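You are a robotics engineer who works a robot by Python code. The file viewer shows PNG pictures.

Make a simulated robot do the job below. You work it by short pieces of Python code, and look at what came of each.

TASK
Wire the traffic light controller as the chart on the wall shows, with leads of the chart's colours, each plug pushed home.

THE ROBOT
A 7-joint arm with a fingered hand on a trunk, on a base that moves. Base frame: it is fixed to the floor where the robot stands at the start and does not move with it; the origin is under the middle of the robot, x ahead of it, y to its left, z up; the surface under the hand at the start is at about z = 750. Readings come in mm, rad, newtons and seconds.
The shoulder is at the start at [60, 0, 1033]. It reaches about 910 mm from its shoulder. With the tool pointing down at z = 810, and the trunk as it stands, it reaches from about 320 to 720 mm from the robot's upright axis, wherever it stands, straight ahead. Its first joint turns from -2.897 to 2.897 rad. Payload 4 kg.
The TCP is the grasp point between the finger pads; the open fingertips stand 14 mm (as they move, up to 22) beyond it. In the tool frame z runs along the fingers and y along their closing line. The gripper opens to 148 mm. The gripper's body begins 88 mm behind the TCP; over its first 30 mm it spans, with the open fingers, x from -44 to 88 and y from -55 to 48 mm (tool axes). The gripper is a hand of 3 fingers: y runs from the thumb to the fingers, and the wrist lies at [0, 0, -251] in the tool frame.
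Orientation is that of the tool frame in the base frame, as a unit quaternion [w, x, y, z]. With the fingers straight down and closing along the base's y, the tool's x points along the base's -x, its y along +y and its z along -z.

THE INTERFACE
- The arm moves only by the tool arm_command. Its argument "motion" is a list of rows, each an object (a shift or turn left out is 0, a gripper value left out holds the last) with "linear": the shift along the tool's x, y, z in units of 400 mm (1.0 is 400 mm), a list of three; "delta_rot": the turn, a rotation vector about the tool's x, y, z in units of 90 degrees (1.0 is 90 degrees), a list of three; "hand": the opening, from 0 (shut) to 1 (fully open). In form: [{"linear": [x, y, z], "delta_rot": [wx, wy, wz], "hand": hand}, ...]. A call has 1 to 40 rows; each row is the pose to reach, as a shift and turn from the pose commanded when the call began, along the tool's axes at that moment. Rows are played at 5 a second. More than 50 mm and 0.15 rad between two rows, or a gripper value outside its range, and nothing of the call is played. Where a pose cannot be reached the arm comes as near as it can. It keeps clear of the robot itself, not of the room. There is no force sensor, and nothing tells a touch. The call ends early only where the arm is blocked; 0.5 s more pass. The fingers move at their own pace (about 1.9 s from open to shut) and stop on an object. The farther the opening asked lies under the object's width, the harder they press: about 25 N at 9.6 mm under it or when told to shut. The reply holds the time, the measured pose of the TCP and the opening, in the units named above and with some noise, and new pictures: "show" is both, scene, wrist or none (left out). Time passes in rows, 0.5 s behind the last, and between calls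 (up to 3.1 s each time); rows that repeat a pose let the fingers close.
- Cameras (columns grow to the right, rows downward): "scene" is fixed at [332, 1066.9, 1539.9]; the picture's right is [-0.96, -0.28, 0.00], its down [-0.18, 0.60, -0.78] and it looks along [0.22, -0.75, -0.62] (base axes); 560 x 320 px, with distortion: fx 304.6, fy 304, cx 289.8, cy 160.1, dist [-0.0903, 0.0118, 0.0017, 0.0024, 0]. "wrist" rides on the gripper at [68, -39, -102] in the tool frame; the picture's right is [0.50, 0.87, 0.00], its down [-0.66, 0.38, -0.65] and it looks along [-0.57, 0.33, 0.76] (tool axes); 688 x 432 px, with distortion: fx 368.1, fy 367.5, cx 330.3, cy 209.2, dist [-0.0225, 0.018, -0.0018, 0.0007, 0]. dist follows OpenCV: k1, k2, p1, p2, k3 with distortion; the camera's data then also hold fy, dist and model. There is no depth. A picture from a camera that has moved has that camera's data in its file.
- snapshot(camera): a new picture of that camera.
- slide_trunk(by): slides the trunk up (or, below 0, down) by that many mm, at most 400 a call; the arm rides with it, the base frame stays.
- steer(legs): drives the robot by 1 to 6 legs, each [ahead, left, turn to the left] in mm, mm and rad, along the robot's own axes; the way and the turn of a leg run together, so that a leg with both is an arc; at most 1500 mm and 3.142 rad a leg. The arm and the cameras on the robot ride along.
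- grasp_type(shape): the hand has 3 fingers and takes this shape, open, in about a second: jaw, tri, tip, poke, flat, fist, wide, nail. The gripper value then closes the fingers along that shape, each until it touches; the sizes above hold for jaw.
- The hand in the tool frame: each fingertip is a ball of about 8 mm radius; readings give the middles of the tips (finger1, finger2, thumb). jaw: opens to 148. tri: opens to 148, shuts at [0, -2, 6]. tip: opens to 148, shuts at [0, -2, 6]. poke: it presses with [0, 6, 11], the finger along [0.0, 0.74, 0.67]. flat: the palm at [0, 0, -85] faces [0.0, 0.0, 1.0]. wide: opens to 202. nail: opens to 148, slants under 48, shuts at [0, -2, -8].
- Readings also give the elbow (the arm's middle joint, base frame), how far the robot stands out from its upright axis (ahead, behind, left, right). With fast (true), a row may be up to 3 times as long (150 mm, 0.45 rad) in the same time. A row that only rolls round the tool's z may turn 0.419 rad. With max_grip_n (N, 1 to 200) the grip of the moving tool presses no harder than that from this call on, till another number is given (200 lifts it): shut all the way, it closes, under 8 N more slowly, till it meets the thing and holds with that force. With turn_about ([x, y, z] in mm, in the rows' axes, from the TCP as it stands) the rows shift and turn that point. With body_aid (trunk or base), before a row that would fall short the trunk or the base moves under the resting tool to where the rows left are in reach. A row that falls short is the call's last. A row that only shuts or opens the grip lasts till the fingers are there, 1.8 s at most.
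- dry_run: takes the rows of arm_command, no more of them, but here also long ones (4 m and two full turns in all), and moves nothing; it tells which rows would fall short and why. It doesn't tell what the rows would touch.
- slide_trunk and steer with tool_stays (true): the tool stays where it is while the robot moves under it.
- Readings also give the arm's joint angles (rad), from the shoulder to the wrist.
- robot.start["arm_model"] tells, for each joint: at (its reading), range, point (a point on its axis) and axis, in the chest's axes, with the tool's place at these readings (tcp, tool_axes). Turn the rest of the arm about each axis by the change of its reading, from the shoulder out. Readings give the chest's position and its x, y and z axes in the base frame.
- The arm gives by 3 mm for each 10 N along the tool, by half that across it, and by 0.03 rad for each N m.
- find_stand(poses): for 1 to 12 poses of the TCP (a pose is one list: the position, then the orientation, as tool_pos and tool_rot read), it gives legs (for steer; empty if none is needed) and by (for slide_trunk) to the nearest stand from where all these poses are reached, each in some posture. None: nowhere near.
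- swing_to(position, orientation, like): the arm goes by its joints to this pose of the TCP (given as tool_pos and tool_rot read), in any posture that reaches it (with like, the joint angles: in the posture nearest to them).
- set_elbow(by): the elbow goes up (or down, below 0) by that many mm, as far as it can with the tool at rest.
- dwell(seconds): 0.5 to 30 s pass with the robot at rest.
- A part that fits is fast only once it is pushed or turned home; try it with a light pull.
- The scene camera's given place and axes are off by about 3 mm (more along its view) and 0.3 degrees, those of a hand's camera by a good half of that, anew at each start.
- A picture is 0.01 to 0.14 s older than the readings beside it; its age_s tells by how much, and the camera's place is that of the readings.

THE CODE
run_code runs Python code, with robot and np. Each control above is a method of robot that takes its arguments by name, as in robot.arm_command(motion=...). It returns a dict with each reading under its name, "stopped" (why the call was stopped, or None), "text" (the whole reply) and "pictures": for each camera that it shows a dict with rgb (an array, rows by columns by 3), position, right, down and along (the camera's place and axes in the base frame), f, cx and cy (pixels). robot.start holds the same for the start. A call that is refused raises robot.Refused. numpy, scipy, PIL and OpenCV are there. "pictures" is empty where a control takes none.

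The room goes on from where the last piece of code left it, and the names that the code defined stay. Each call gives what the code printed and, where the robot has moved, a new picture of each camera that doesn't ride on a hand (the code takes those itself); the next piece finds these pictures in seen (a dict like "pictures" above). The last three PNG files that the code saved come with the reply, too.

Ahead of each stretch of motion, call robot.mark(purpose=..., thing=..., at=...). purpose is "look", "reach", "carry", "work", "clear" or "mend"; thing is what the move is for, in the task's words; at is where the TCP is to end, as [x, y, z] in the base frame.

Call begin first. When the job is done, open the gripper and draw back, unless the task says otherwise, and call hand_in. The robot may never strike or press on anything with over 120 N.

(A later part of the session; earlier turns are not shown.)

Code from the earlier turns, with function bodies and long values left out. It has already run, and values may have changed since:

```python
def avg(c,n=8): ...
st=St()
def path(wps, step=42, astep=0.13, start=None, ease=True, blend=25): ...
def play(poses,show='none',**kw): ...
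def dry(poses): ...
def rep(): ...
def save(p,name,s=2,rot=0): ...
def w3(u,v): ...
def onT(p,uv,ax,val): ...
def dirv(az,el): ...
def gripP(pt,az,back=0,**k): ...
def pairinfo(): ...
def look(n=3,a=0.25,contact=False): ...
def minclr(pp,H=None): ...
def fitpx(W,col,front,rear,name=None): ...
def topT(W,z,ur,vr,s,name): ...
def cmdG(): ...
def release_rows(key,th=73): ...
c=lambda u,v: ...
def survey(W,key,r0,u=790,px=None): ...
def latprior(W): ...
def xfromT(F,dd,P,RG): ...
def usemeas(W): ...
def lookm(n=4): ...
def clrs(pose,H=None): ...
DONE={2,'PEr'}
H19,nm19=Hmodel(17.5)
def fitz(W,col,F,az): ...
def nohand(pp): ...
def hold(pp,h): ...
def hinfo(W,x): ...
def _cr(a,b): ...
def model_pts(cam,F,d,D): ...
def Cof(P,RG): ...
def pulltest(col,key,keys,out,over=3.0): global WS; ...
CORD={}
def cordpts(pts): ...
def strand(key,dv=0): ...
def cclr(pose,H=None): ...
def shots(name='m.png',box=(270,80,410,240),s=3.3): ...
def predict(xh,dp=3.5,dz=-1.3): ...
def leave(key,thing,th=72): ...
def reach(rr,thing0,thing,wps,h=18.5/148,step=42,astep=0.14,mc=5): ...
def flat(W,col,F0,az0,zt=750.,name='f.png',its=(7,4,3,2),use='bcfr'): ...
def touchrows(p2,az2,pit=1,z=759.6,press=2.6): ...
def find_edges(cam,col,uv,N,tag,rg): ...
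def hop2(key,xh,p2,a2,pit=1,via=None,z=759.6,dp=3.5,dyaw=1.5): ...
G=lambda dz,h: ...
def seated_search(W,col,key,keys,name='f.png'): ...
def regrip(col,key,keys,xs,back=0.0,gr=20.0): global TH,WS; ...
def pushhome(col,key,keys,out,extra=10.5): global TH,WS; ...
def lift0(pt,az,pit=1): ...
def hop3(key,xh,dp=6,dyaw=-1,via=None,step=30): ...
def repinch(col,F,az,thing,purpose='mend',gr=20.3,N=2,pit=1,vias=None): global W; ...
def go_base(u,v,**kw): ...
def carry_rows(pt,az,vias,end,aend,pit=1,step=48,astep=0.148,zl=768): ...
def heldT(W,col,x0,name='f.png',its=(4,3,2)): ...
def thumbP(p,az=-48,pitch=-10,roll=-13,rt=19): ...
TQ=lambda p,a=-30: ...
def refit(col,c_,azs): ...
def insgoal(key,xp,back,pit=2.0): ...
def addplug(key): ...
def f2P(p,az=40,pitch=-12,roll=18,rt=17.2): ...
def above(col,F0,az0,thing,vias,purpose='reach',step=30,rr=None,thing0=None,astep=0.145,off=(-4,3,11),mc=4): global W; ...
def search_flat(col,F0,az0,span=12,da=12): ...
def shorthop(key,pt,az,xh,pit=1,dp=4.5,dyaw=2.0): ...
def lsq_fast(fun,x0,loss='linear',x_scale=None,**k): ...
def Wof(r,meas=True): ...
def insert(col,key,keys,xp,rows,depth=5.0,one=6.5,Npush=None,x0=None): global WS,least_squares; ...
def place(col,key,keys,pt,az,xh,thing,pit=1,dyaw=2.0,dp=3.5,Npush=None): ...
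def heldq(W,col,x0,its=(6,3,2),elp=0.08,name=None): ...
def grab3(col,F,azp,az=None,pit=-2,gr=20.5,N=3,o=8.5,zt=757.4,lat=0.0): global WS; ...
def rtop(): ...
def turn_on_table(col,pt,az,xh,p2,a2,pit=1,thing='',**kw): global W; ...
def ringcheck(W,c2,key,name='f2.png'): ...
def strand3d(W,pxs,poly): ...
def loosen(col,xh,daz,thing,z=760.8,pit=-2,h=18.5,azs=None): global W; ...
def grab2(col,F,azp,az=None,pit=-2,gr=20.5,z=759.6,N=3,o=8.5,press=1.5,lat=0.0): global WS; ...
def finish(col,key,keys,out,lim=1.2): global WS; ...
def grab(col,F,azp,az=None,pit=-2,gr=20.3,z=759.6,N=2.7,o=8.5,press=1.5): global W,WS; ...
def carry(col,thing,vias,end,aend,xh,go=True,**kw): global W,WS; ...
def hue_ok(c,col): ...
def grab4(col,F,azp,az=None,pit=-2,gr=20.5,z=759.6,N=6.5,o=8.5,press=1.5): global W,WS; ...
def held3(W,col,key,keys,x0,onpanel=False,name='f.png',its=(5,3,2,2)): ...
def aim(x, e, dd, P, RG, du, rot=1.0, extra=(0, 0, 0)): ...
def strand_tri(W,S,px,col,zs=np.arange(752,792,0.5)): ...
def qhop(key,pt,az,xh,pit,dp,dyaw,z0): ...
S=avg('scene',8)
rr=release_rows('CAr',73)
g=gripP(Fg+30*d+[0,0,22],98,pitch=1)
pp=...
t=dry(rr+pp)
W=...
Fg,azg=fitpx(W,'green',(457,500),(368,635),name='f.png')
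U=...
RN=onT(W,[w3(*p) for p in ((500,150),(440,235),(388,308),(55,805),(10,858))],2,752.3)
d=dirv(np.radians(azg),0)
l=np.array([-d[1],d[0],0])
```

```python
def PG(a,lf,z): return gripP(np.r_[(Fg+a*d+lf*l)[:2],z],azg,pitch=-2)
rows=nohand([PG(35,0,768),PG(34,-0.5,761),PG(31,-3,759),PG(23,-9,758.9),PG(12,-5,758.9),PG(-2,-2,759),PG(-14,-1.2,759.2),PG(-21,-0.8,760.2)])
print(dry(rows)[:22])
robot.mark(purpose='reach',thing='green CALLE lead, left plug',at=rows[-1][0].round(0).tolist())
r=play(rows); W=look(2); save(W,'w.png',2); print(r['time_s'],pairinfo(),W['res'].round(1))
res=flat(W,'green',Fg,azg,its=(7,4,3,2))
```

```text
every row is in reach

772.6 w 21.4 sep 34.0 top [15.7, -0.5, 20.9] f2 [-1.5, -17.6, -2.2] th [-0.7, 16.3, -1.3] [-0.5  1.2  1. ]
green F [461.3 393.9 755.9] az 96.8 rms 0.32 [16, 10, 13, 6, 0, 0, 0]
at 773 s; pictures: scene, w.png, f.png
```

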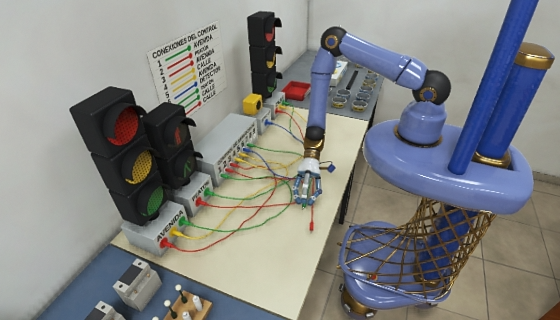

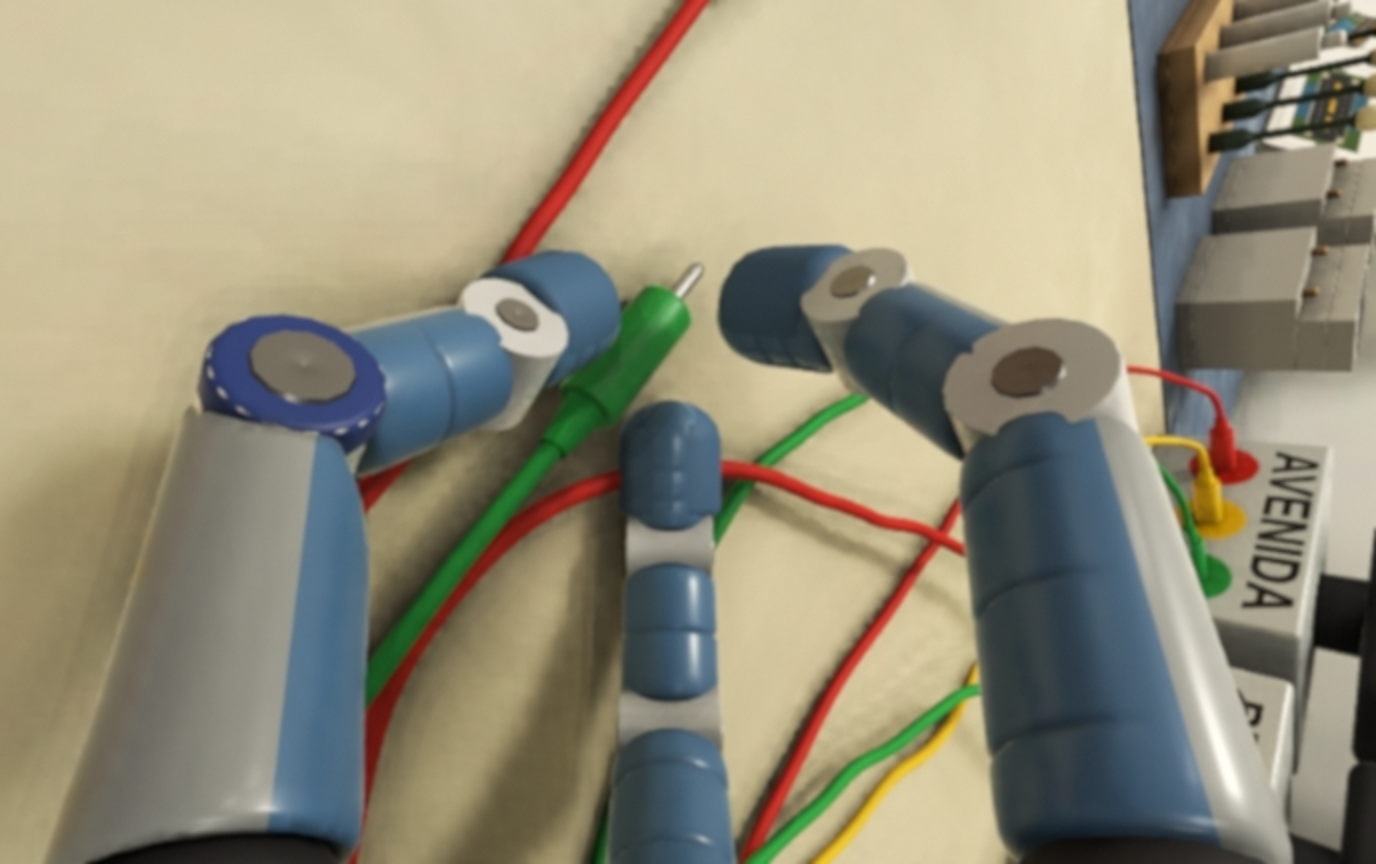

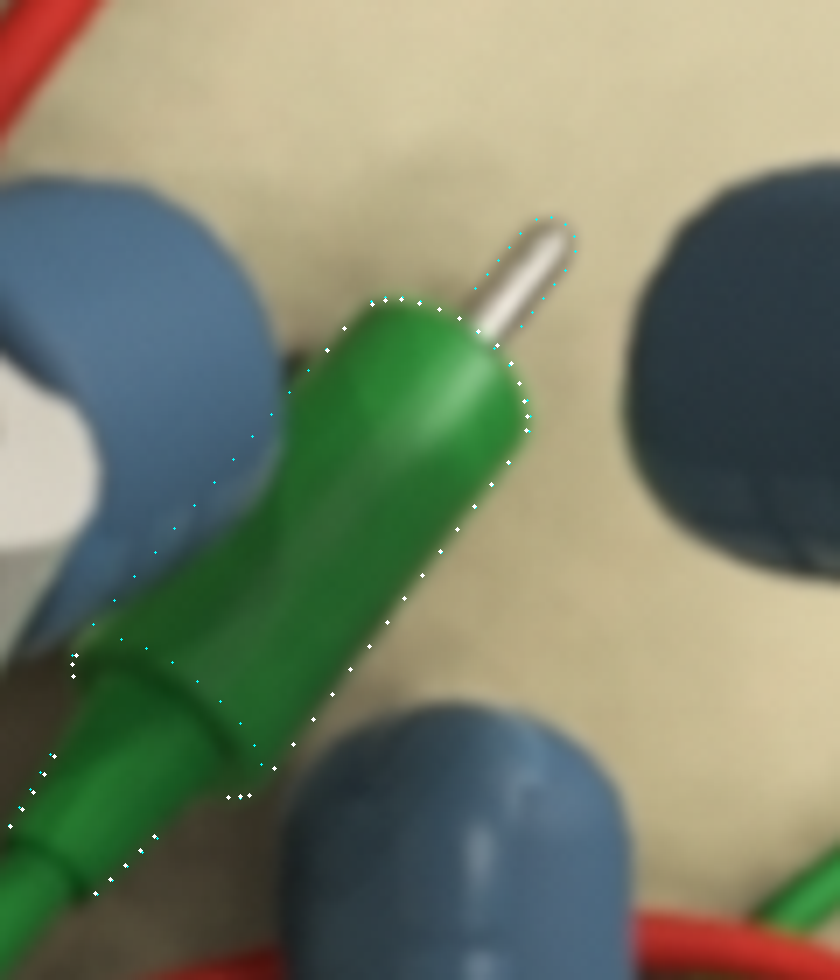

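```python
F,az,ok=res
d=dirv(np.radians(az),0); p_=F-20.6*d; p_[2]=760.5
play([gripP(p_,az,pitch=-2)+(18/148,)],max_grip_n=200); print(pairinfo())
pt,az,xh=grab2('green',F,az,gr=20.6,N=3.8)
CORD[7]=cordpts([[752,176,788],[735,174,787],[715,169,783],[690,160,775],[665,149,767],[645,139,761],[600,122,754]])
CORD[6]=cordpts([[752,211,788],[735,213,787],[715,220,783],[690,235,776],[660,255,768],[620,277,760],[560,280,758]])
for v_ in (95,105,115):
    for a in (-20,-5,10): print(v_,a,cclr(gripP([742,v_,760],a,pitch=-2),H19),end=' | ')
    print()
VG=[(495,378,776,66),(548,330,786,28),(590,240,790,-8),(630,145,790,-20),(695,104,782,-12),(730,100,770,-6)]
_=carry('green','',VG,(742,100),-5,xh,go=False,pit=-2,step=60,astep=0.27)
```

```text
w 16.8 sep 22.4 top [3.1, -0.4, 13.6] f2 [-1.0, -11.1, 5.1] th [-0.8, 10.9, 0.8]
shut 774.9 w 15.7 sep 23.0 top [9.1, -0.4, 15.5] f2 [0.4, -11.7, 2.6] th [0.4, 11.2, 0.7] [-0.7 -1.5  0.7] [10.7 12.7 12.9]
F [22.47 -2.08 -1.97] az,el [-0.2  2.5] [] sd [0.35 0.27 0.42] [0.7 1.1] rms 0.37 [10, 9, 7, 3, 0, 0, 0] {'b': 0.33, 'c': 0.12, 'f': -0.05, 'r': -0.42}
   axis at pair [ 0.4 -2.  -2.9] h 4.6
95 -20 {7: (1.5, 'th')} | 95 -5 {7: (8.7, 'th')} | 95 10 {} | 
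105 -20 {7: (-7.9, 'th')} | 105 -5 {7: (-0.3, 'th')} | 105 10 {7: (7.5, 'th')} | 
115 -20 {7: (-9.3, 'th')} | 115 -5 {7: (-8.7, 'th')} | 115 10 {7: (-1.8, 'th')} | 
14 27.2 [(12, {7: (7.2, 'th')}), (13, {7: (6.8, 'th')})]
every row is in reach

every row is in reach
fingertips at the last pose, as now bent (base frame): [[757.0, 33.0, 775.0], [746.0, 24.0, 763.0], [750.0, 46.0, 761.0]]
at 775 s; pictures: scene, f.png, w.png
```

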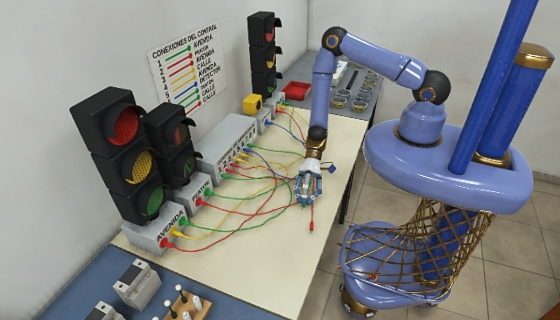

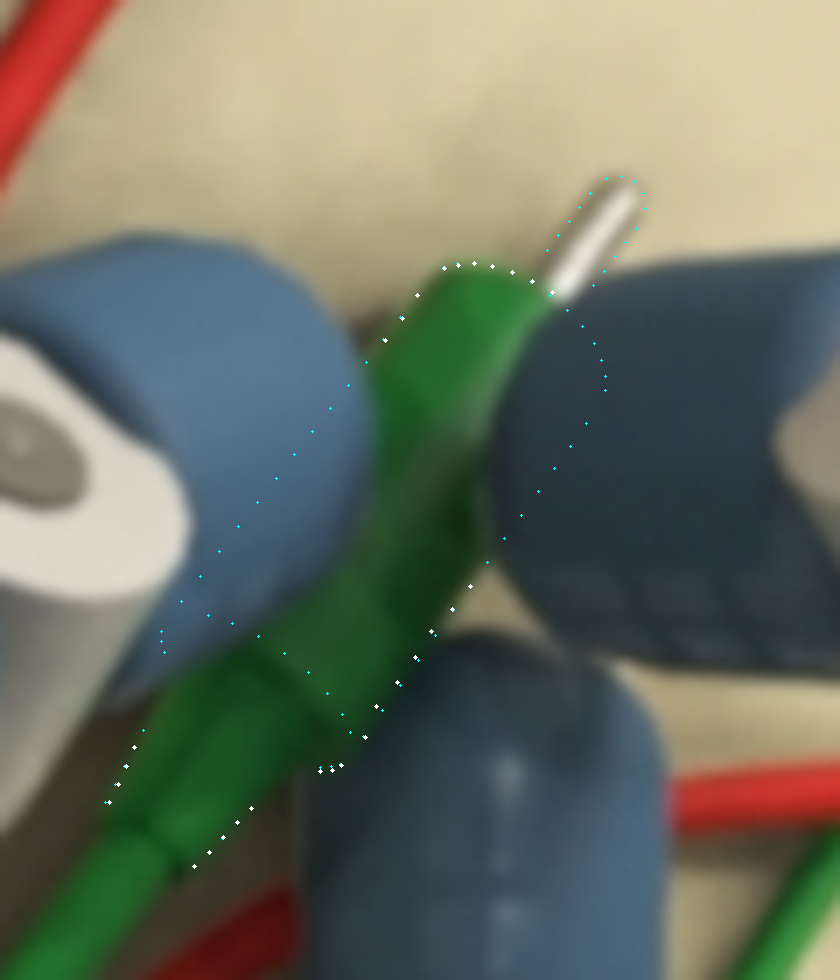

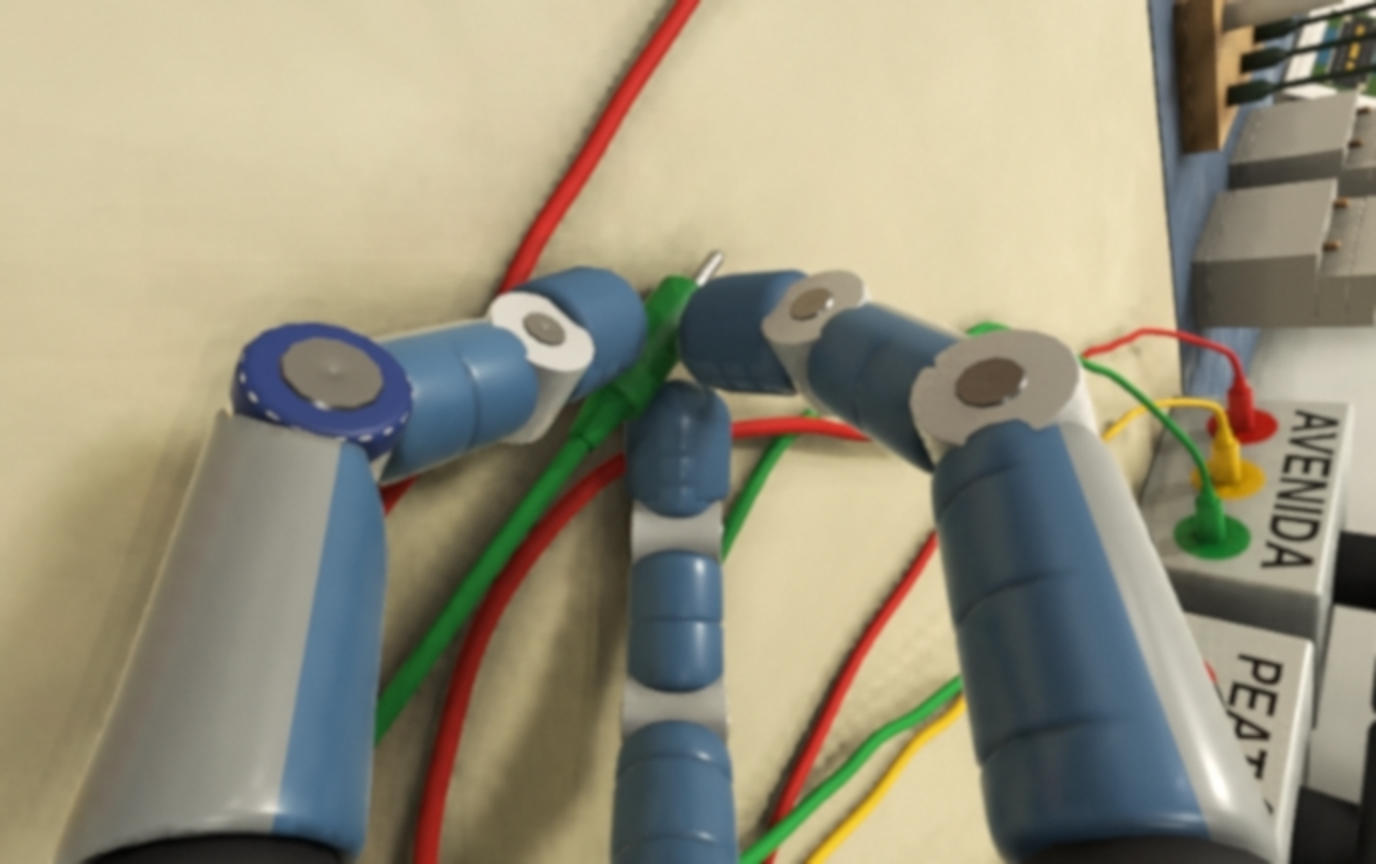

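```python
d=dirv(np.radians(az),0); l=np.array([-d[1],d[0],0]); p2=pt+32*d+2*l
rows=nohand([gripP(pt+8*d+[0,0,0.2],az,pitch=-2),gripP(pt+22*d+1.5*l+[0,0,0.8],az,pitch=-2),gripP(p2+[0,0,0.8],az,pitch=-2)])
robot.mark(purpose='mend',thing='green CALLE lead, left plug',at=rows[-1][0].round(0).tolist())
play(rows+[(rows[-1][0],rows[-1][1],23/148)],max_grip_n=200); W=look(2); save(W,'w.png',2); print(st.r['time_s'],pairinfo(),W['res'].round(1))
res=refit('green',p2+1.5*d,np.arange(az-12,az+13,4))
```

```text
776.8 w 23.8 sep 33.1 top [15.4, -0.1, 22.5] f2 [-1.4, -16.8, -1.6] th [-1.7, 16.2, -1.6] [-0.2 -0.2  0.6]
start 29.9 [451.3 423.4 756. ] 104.8
green F [452.1 423.8 755.9] az 104.2 rms 0.32 [16, 10, 13, 6, 0, 0, 0]
at 777 s; pictures: scene, w.png, f.png
```

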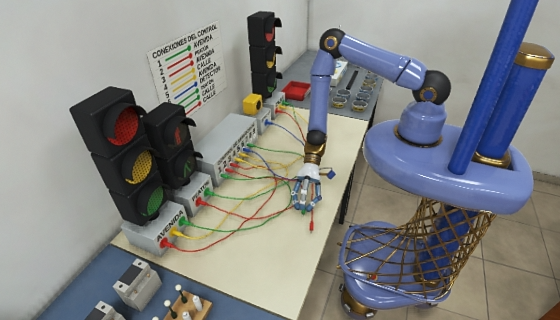

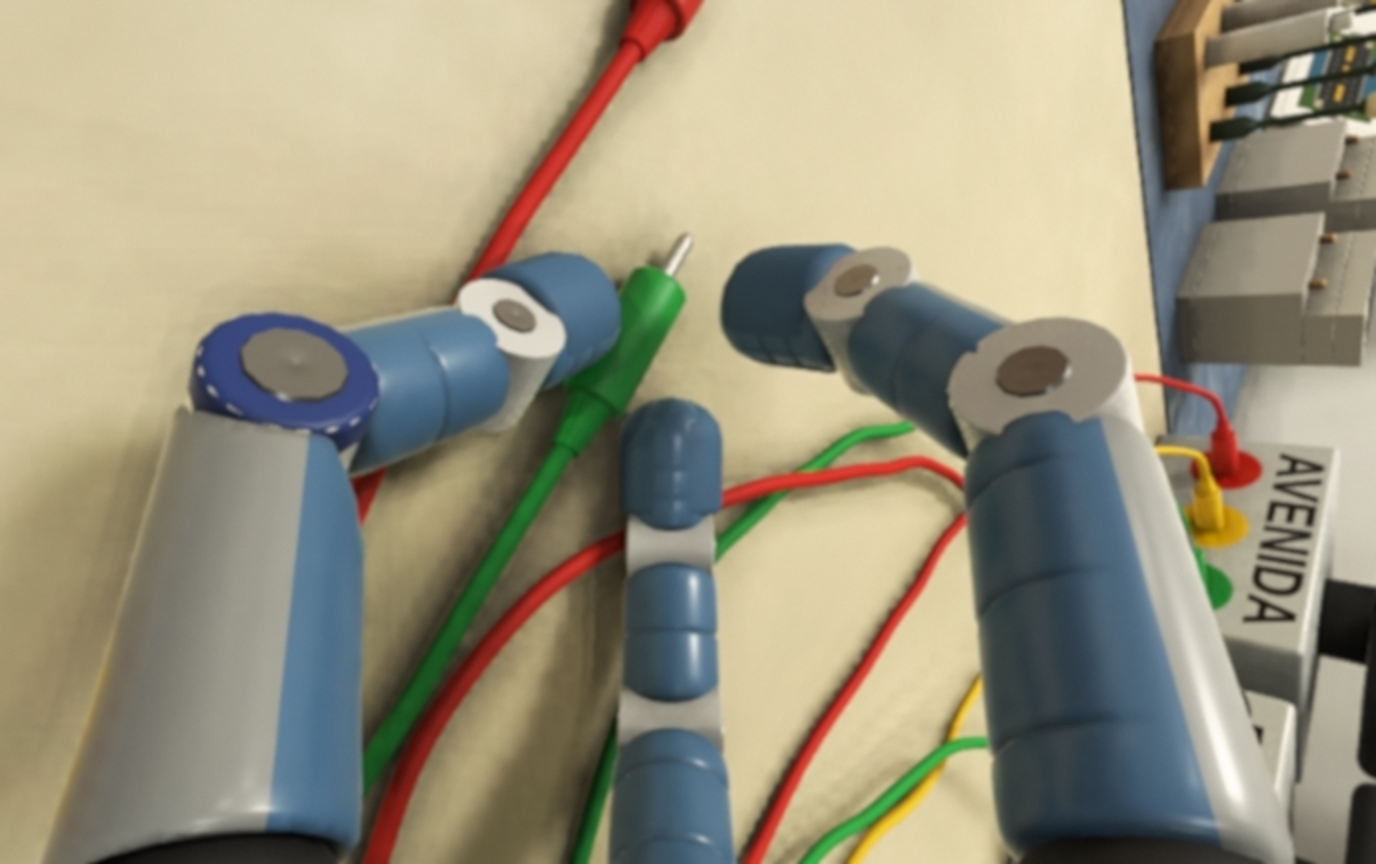

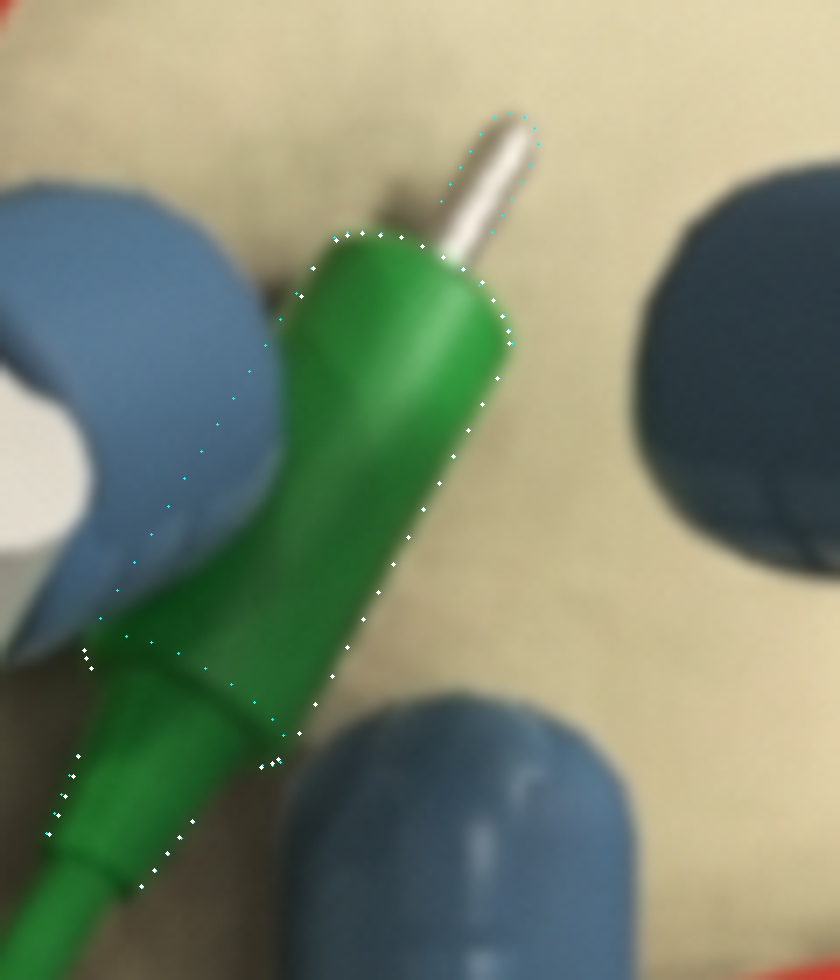

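```python
F,azp,ok=res; az=azp-2.0
d=dirv(np.radians(azp),0); p_=F-20.6*d
play([gripP(np.r_[p_[:2],762.6],az,pitch=-2)+(19/148,),gripP(np.r_[p_[:2],761.4],az,pitch=-2)+(19/148,),gripP(np.r_[p_[:2],760.4],az,pitch=-2)+(19/148,)],max_grip_n=3.8); print(pairinfo())
pt,az,xh=grab2('green',F,azp,az=az,gr=20.6,N=3.8)
VG=[(488,400,776,70),(545,345,786,30),(590,245,790,-8),(630,145,790,-20),(695,104,782,-12),(730,100,770,-6)]
_=carry('green','',VG,(742,100),-5,xh,go=False,pit=-2,step=62,astep=0.28)
```

```text
w 18.4 sep 27.6 top [14.2, -0.6, 19.9] f2 [0.1, -13.7, -0.3] th [-0.9, 13.9, -0.5]
shut 779.6 w 8.2 sep 23.2 top [8.5, -0.3, 15.5] f2 [1.2, -12.4, 1.0] th [1.5, 10.8, 0.6] [ 1.  -1.5  0.9] [10.3 13.7 12.3]
F [22.42 -1.43 -1.52] az,el [2.  1.2] [] sd [0.32 0.23 0.35] [0.8 1.1] rms 0.23 [8, 10, 7, 3, 0, 0, 0] {'b': 0.23, 'c': -0.02, 'f': 0.01, 'r': 0.01}
   axis at pair [ 1.3 -2.2 -2. ] h 2.8
14 27.2 [(12, {7: (7.2, 'th')}), (13, {7: (6.8, 'th')})]
every row is in reach

every row is in reach
fingertips at the last pose, as now bent (base frame): [[757.0, 33.0, 773.0], [747.0, 22.0, 761.0], [751.0, 45.0, 760.0]]
at 780 s; pictures: scene, f.png, w.png
```

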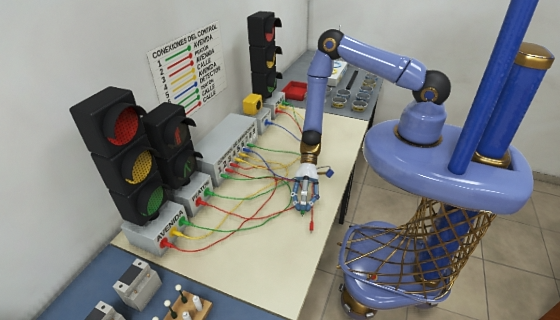

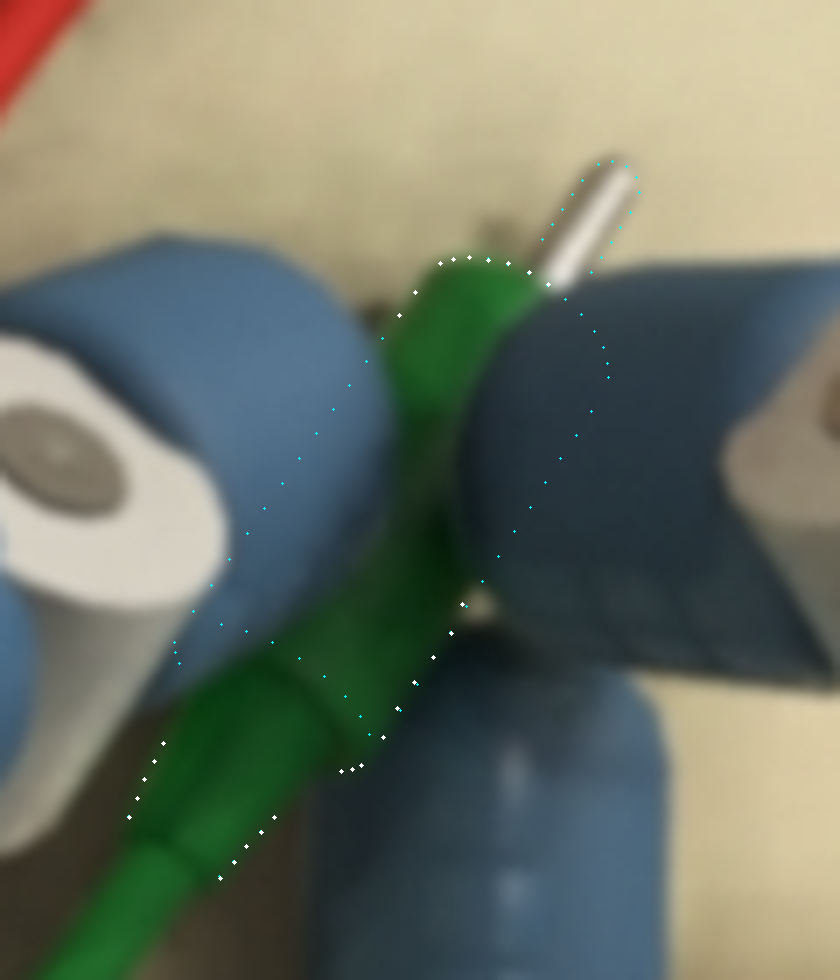

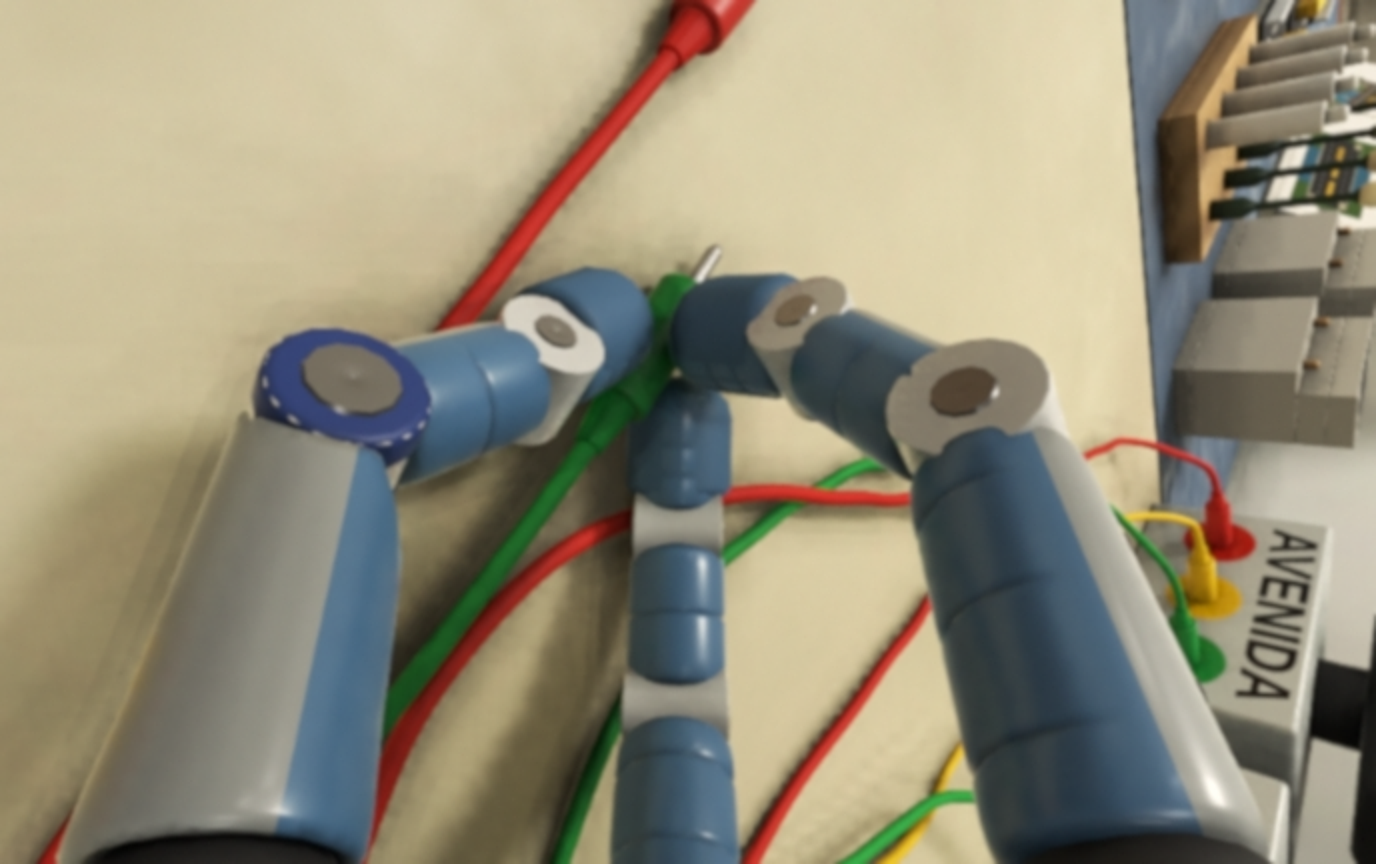

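```python
VG=[(470,403,779,88),(510,380,790,56),(556,325,795,22),(592,240,795,-8),(632,145,793,-20),(695,104,784,-12),(730,100,771,-6)]
xh2=carry('green','green CALLE lead, plug to terminal 8',VG,(742,100),-5,xh,pit=-2,step=66,astep=0.3)
S=avg('scene',4); topT(S,755,(330,830),(-290,790),1.3,'t.png')
```

```text
13 27.2 [(11, {7: (7.2, 'th')}), (12, {7: (6.8, 'th')})]
every row is in reach

782.6 w 7.8 sep 24.6 top [9.8, -0.1, 14.3] f2 [1.2, -13.3, -0.1] th [1.1, 11.2, 0.9] [ 2.1  1.1 -0.7]
F [23.52 -2.96 -3.03] az,el [-3.   2.2] [] sd [0.4  0.32 0.52] [0.8 1.4] rms 0.37 [9, 6, 6, 3, 0, 0, 0] {'b': 0.08, 'c': -0.48, 'f': 0.02, 'r': 0.22}
   axis at pair [ 1.1 -1.8 -3.9] h 4.3
True
at 783 s; pictures: scene, w.png, f.png, t.png
```

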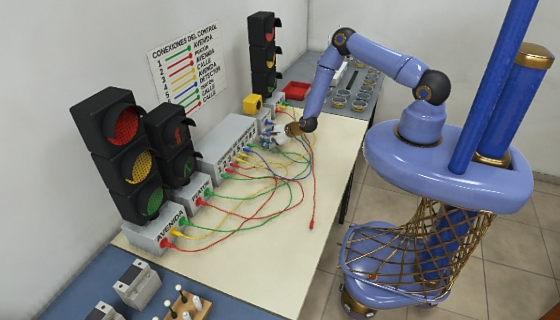

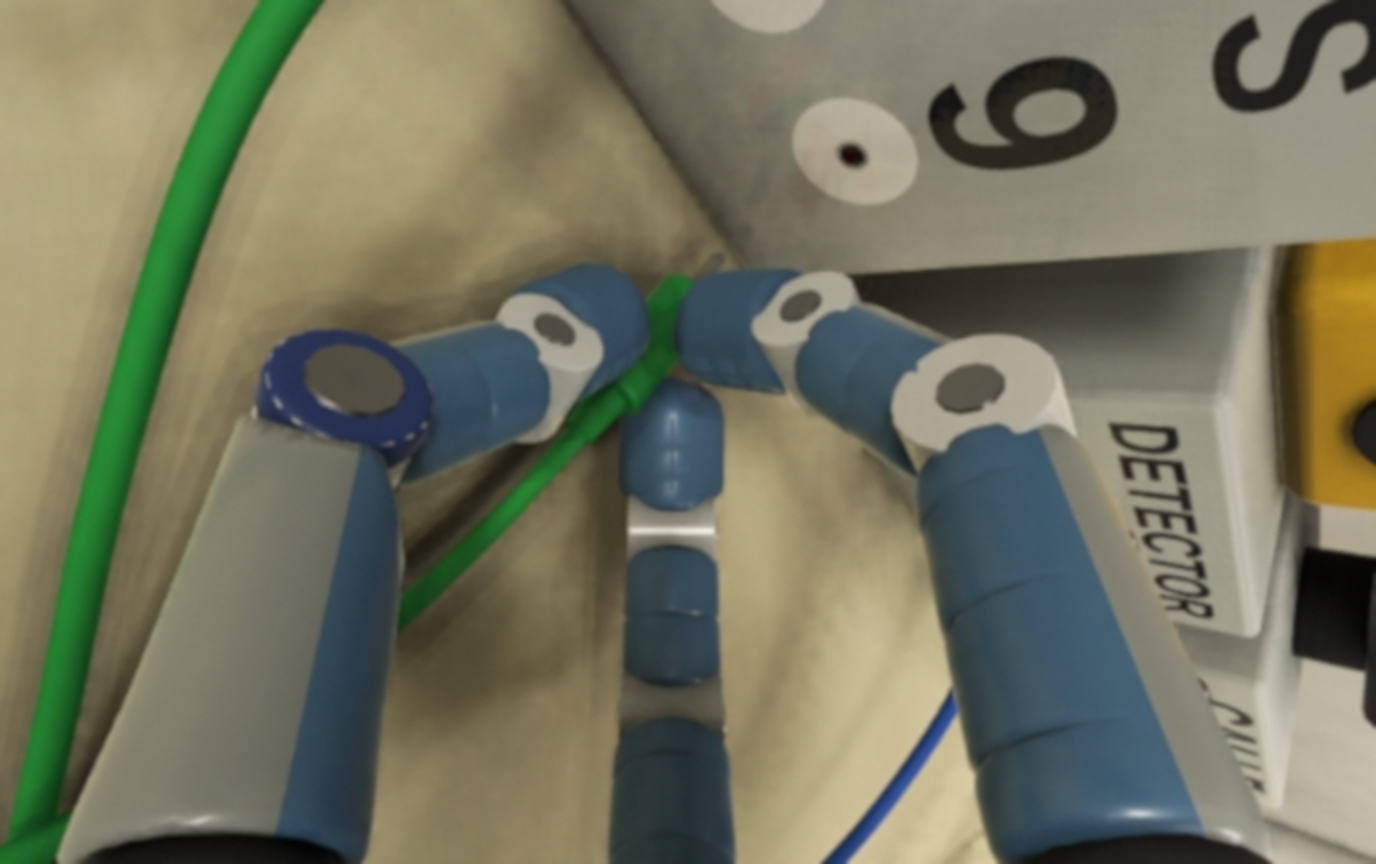

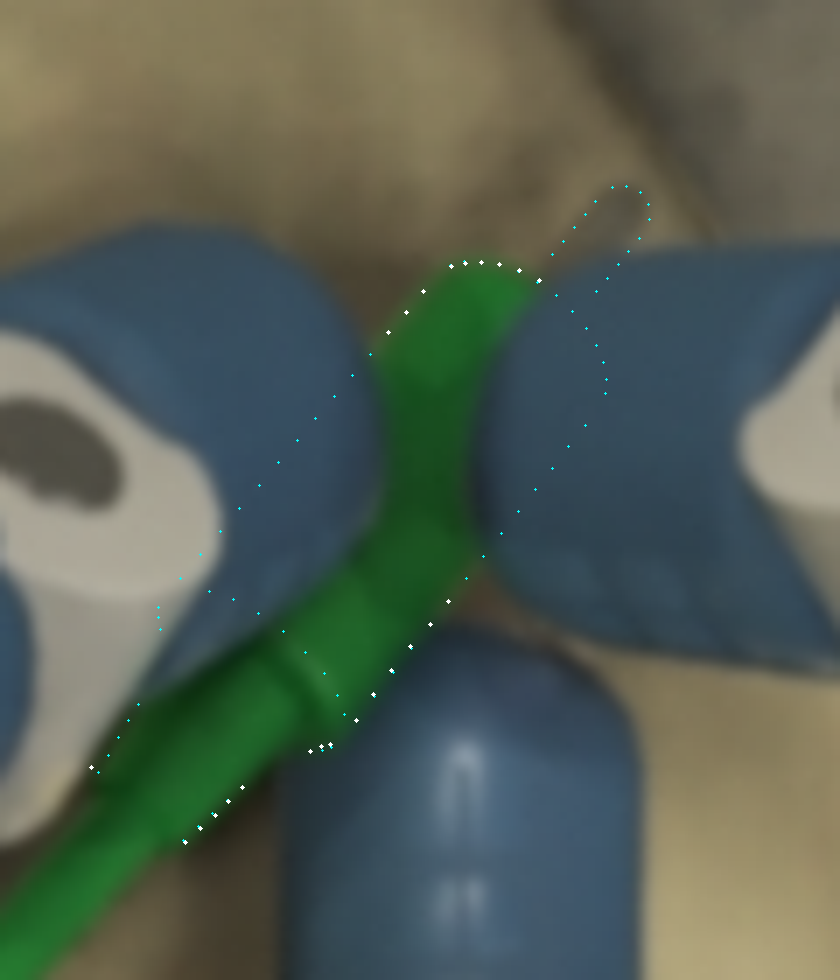

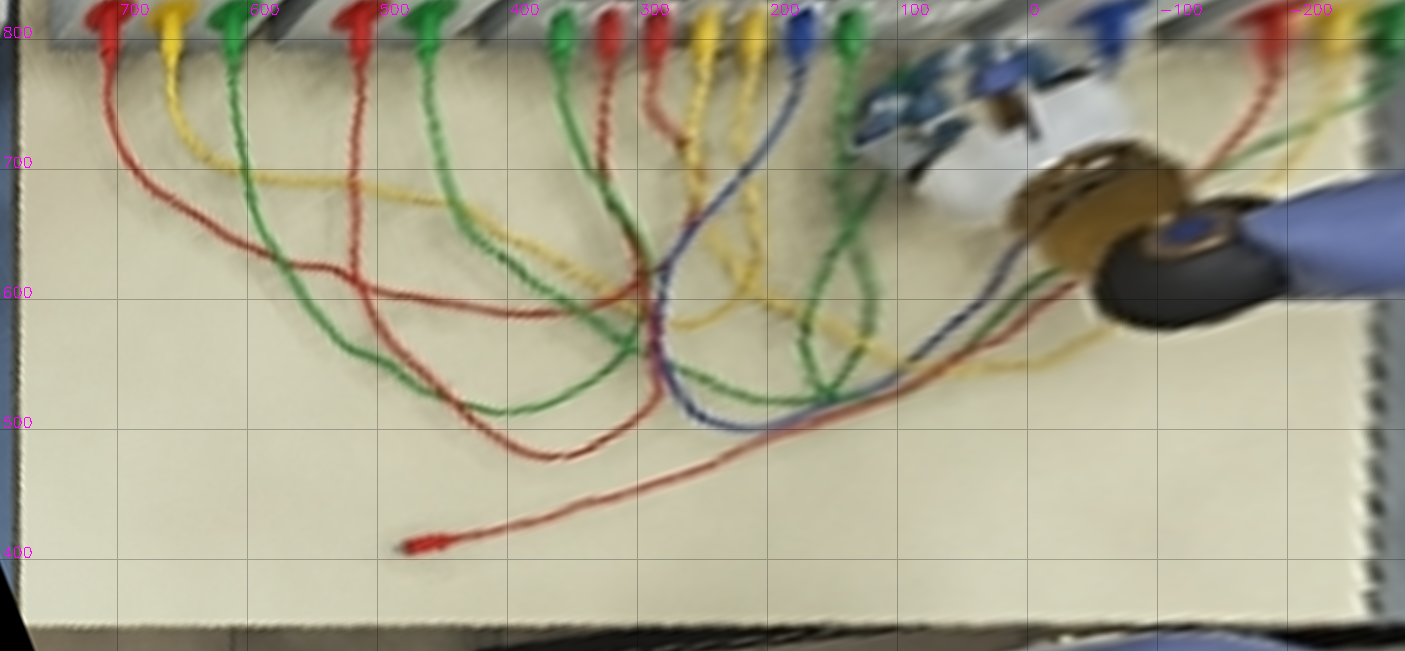

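```python
res=loosen('green',xh2,-5,'green CALLE lead, fresh pinch before terminal 8',h=19.5); print(res)
```

```text
783.5 w 14.0 sep 27.9 top [11.3, -0.4, 17.8] f2 [0.1, -15.5, -0.3] th [0.0, 12.4, -0.9] [ 1.5  0.1 -0.8] hand -10.0
start 21.3 [764.2  90.  756. ] -22.0
green F [765.7  89.6 756. ] az -20.6 rms 0.21 [15, 5, 6, 3, 0, 0, 0]
(array([765.7037332 ,  89.6351992 , 756.00662635]), np.float64(-20.60432167461019), True)
at 784 s; pictures: scene, w.png, f.png
```

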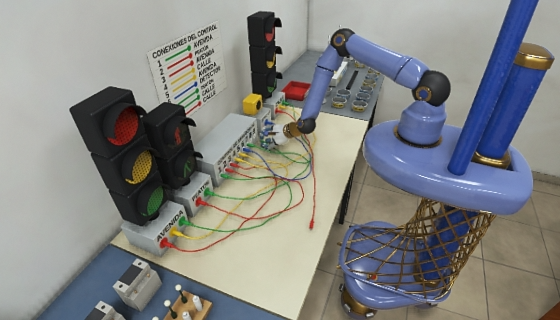

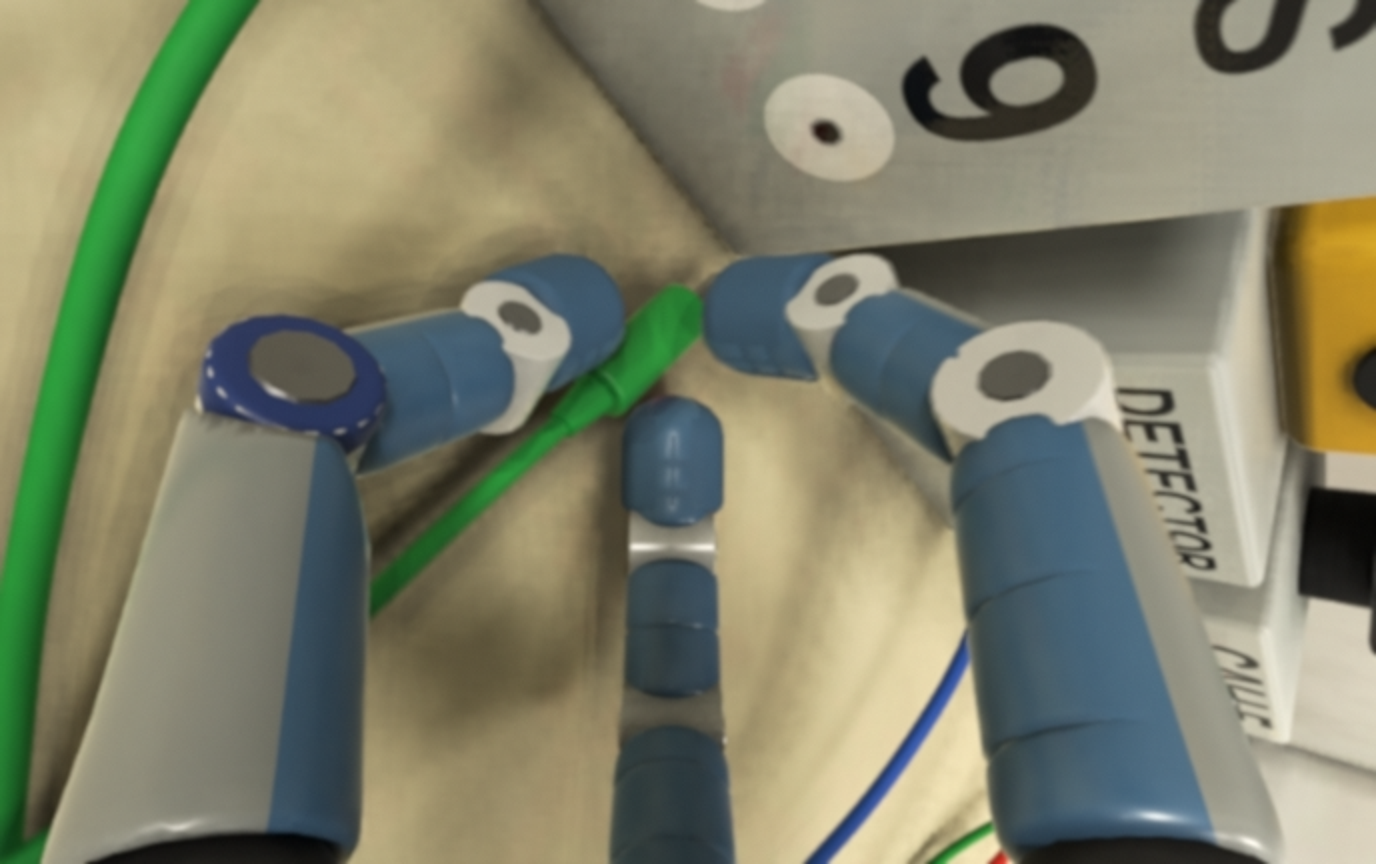

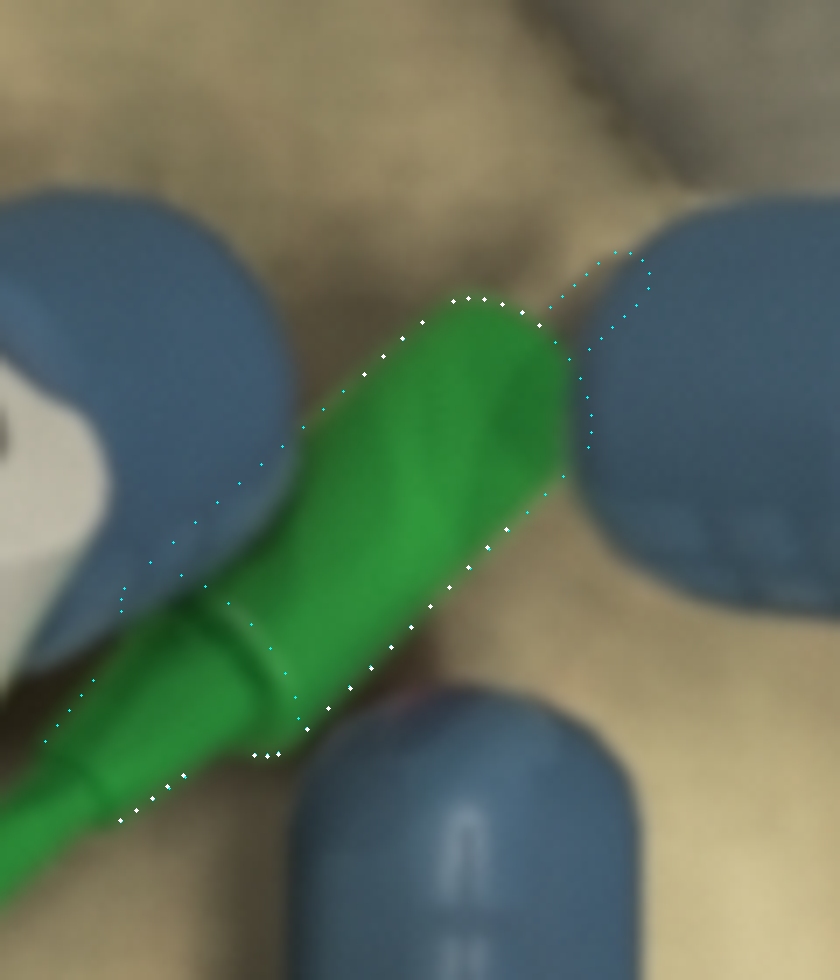

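```python
F,azp,ok=res
pt,az,xh=grab2('green',F,azp,az=-19.5,gr=20.3,N=3.8)
LIFT=(1.5,0.1); PYAW=4; _=qhop(8,pt,az,xh,-2,2.0,0,cmdG()[0][2])
```

```text
shut 786.2 w 11.2 sep 22.3 top [8.1, 0.2, 13.6] f2 [2.0, -11.4, 1.7] th [0.2, 10.8, 1.3] [ 0.4 -0.   1.4] [ 8.5 12.3 12.4]
F [21.99 -0.68 -1.53] az,el [1.9 2.8] [] sd [0.32 0.24 0.38] [0.8 1.2] rms 0.21 [7, 8, 7, 3, 0, 0, 0] {'b': 0.11, 'c': -0.13, 'f': -0.03, 'r': -0.1}
   axis at pair [ 1.1 -1.4 -2.6] h 4.1
5 clr 12.7 turn 21.7 dist 43 [{7: (3.7, 'th')}, {7: (6.3, 'th')}, {7: (9.8, 'th')}, {7: (5.3, 'th')}, {7: (4.6, 'th')}] plug-cord [73.9, 59.0, 42.2, 30.2, 28.6] every row is in reach
at 786 s; pictures: scene, f.png, w.png
```

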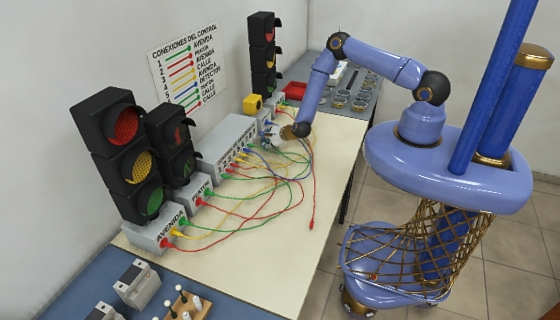

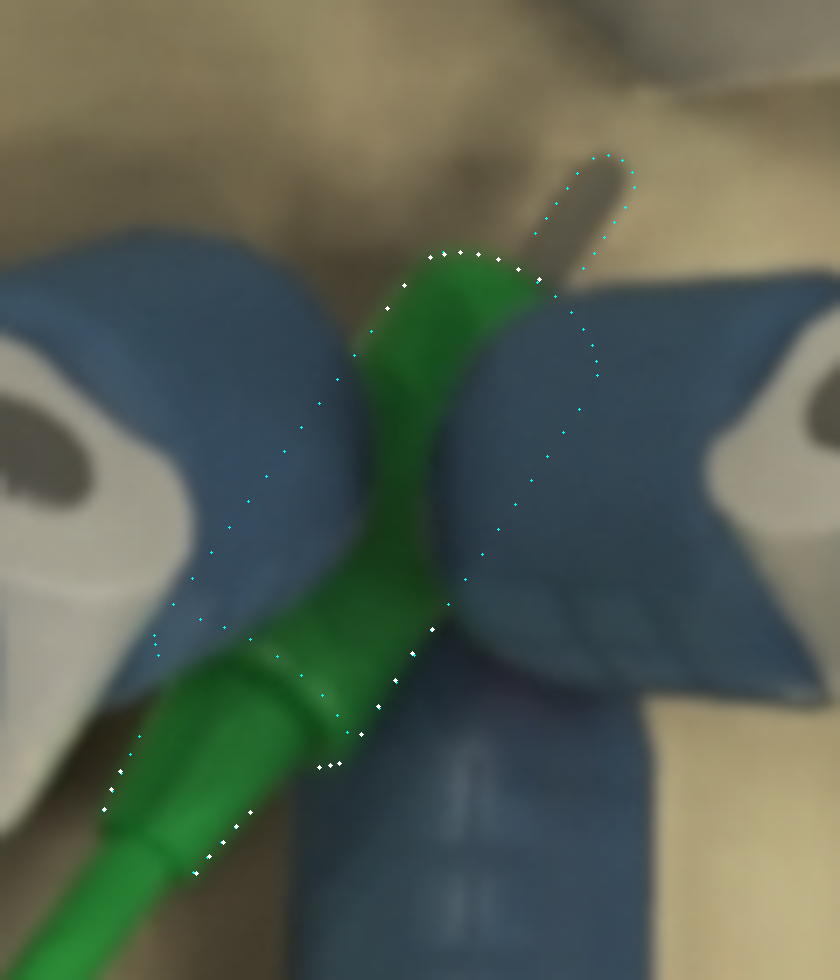

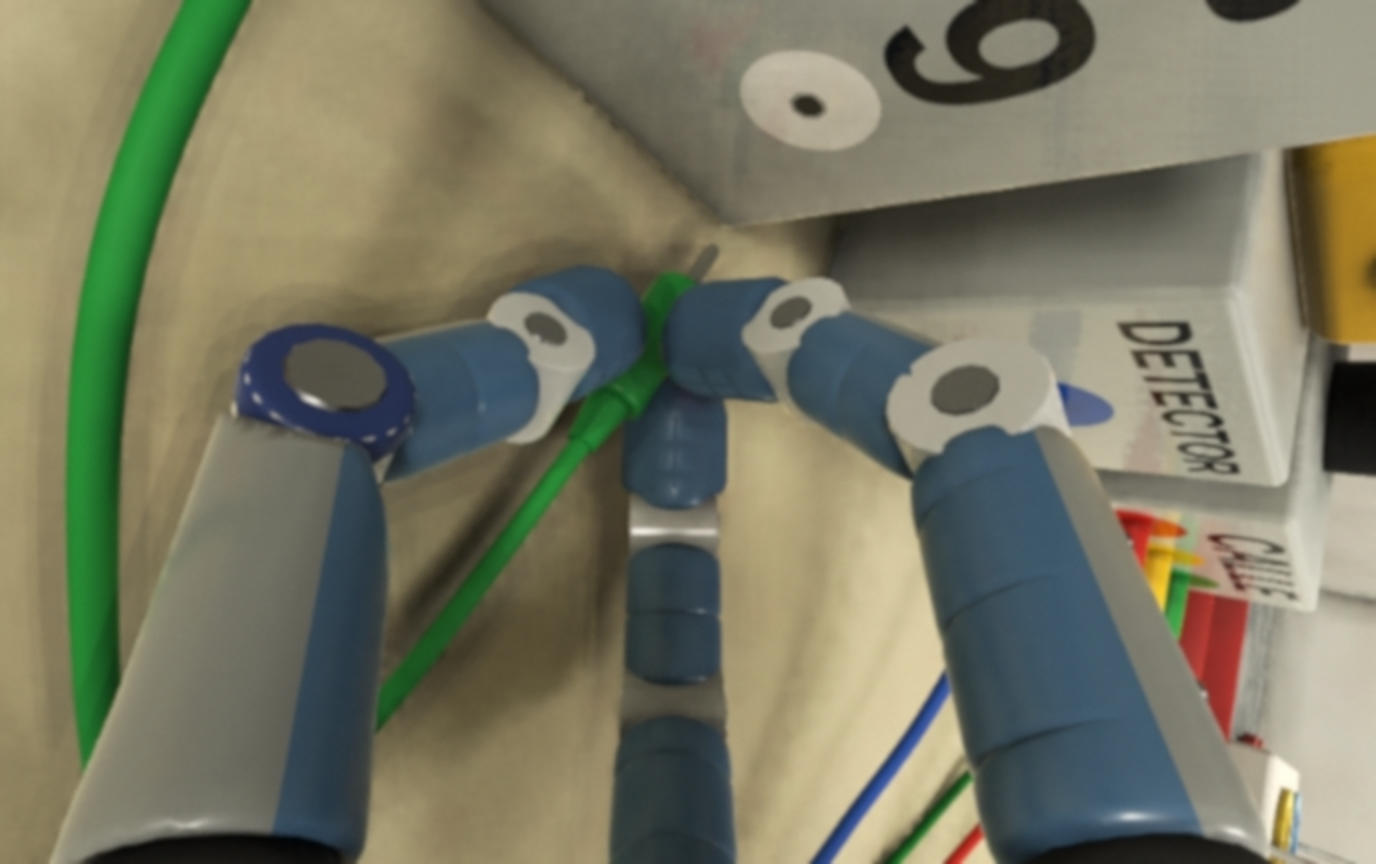

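```python
PYAW=4; x_=xh.copy(); x_[2]-=0.8
out=place('green',8,[8],pt,az,x_,'green CALLE lead, plug to terminal 8',pit=-2,dyaw=0,dp=2.0)
```

```text
5 clr 12.8 turn 21.7 dist 43 [{7: (3.8, 'th')}, {7: (6.7, 'th')}, {7: (10.5, 'th')}, {7: (6.0, 'th')}, {7: (5.2, 'th')}] plug-cord [74.1, 59.0, 42.2, 30.2, 28.6] every row is in reach

787.7 w 11.1 sep 23.8 top [8.3, -0.5, 14.6] f2 [1.2, -11.4, 0.3] th [0.3, 12.4, -0.4]
F [23.14 -1.71 -3.55] az,el [-0.1  3.8] [] sd [0.3  0.23 0.36] [0.9 1.4] rms 0.27 [9, 10, 7, 3, 0, 0, 0] {'b': 0.17, 'c': 0.09, 'f': 0.01, 'r': -0.29}
   axis at pair [ 0.8 -1.7 -5. ] h 5.0
holes [8] rings {8: 36} shift [ 0.78 -0.59 -0.89] rot [-0.1  0.8  0.9] [] rms 1.41
tip rel socket [-4.97 -1.81 -1.27] plug yaw,pitch [2.1 0. ]
drift [-0.2 -0.5]
788.7 w 11.2 sep 23.3 top [8.3, -0.5, 14.6] f2 [1.4, -10.9, 0.5] th [0.3, 12.4, -0.4]
start 21.3 (11.5, 0, 0)
holes [] rings {8: 18} shift [-0.39 -0.2  -0.58] rot [ 0.2  0.1 -0.2] [] rms 0.22
F [22.87 -1.54 -2.99] az,el [0.1 5.5] [] sd [0.47 0.23 0.3 ] [1.2 1.8] rms 0.31 [9, 10, 7, 3, 0, 0, 0] {'b': 0.14, 'c': -0.02, 'f': 0.05, 'r': -0.23}
GAP 10.65 yaw,pitch [2.2 1.8] pair mid - axis [0.  2.3 5.2] pair rel socket [-32.5   1.1   4.1]
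lag [-1.26 -0.86 -1.37]
at 789 s; pictures: scene, m.png, w.png, f.png
```

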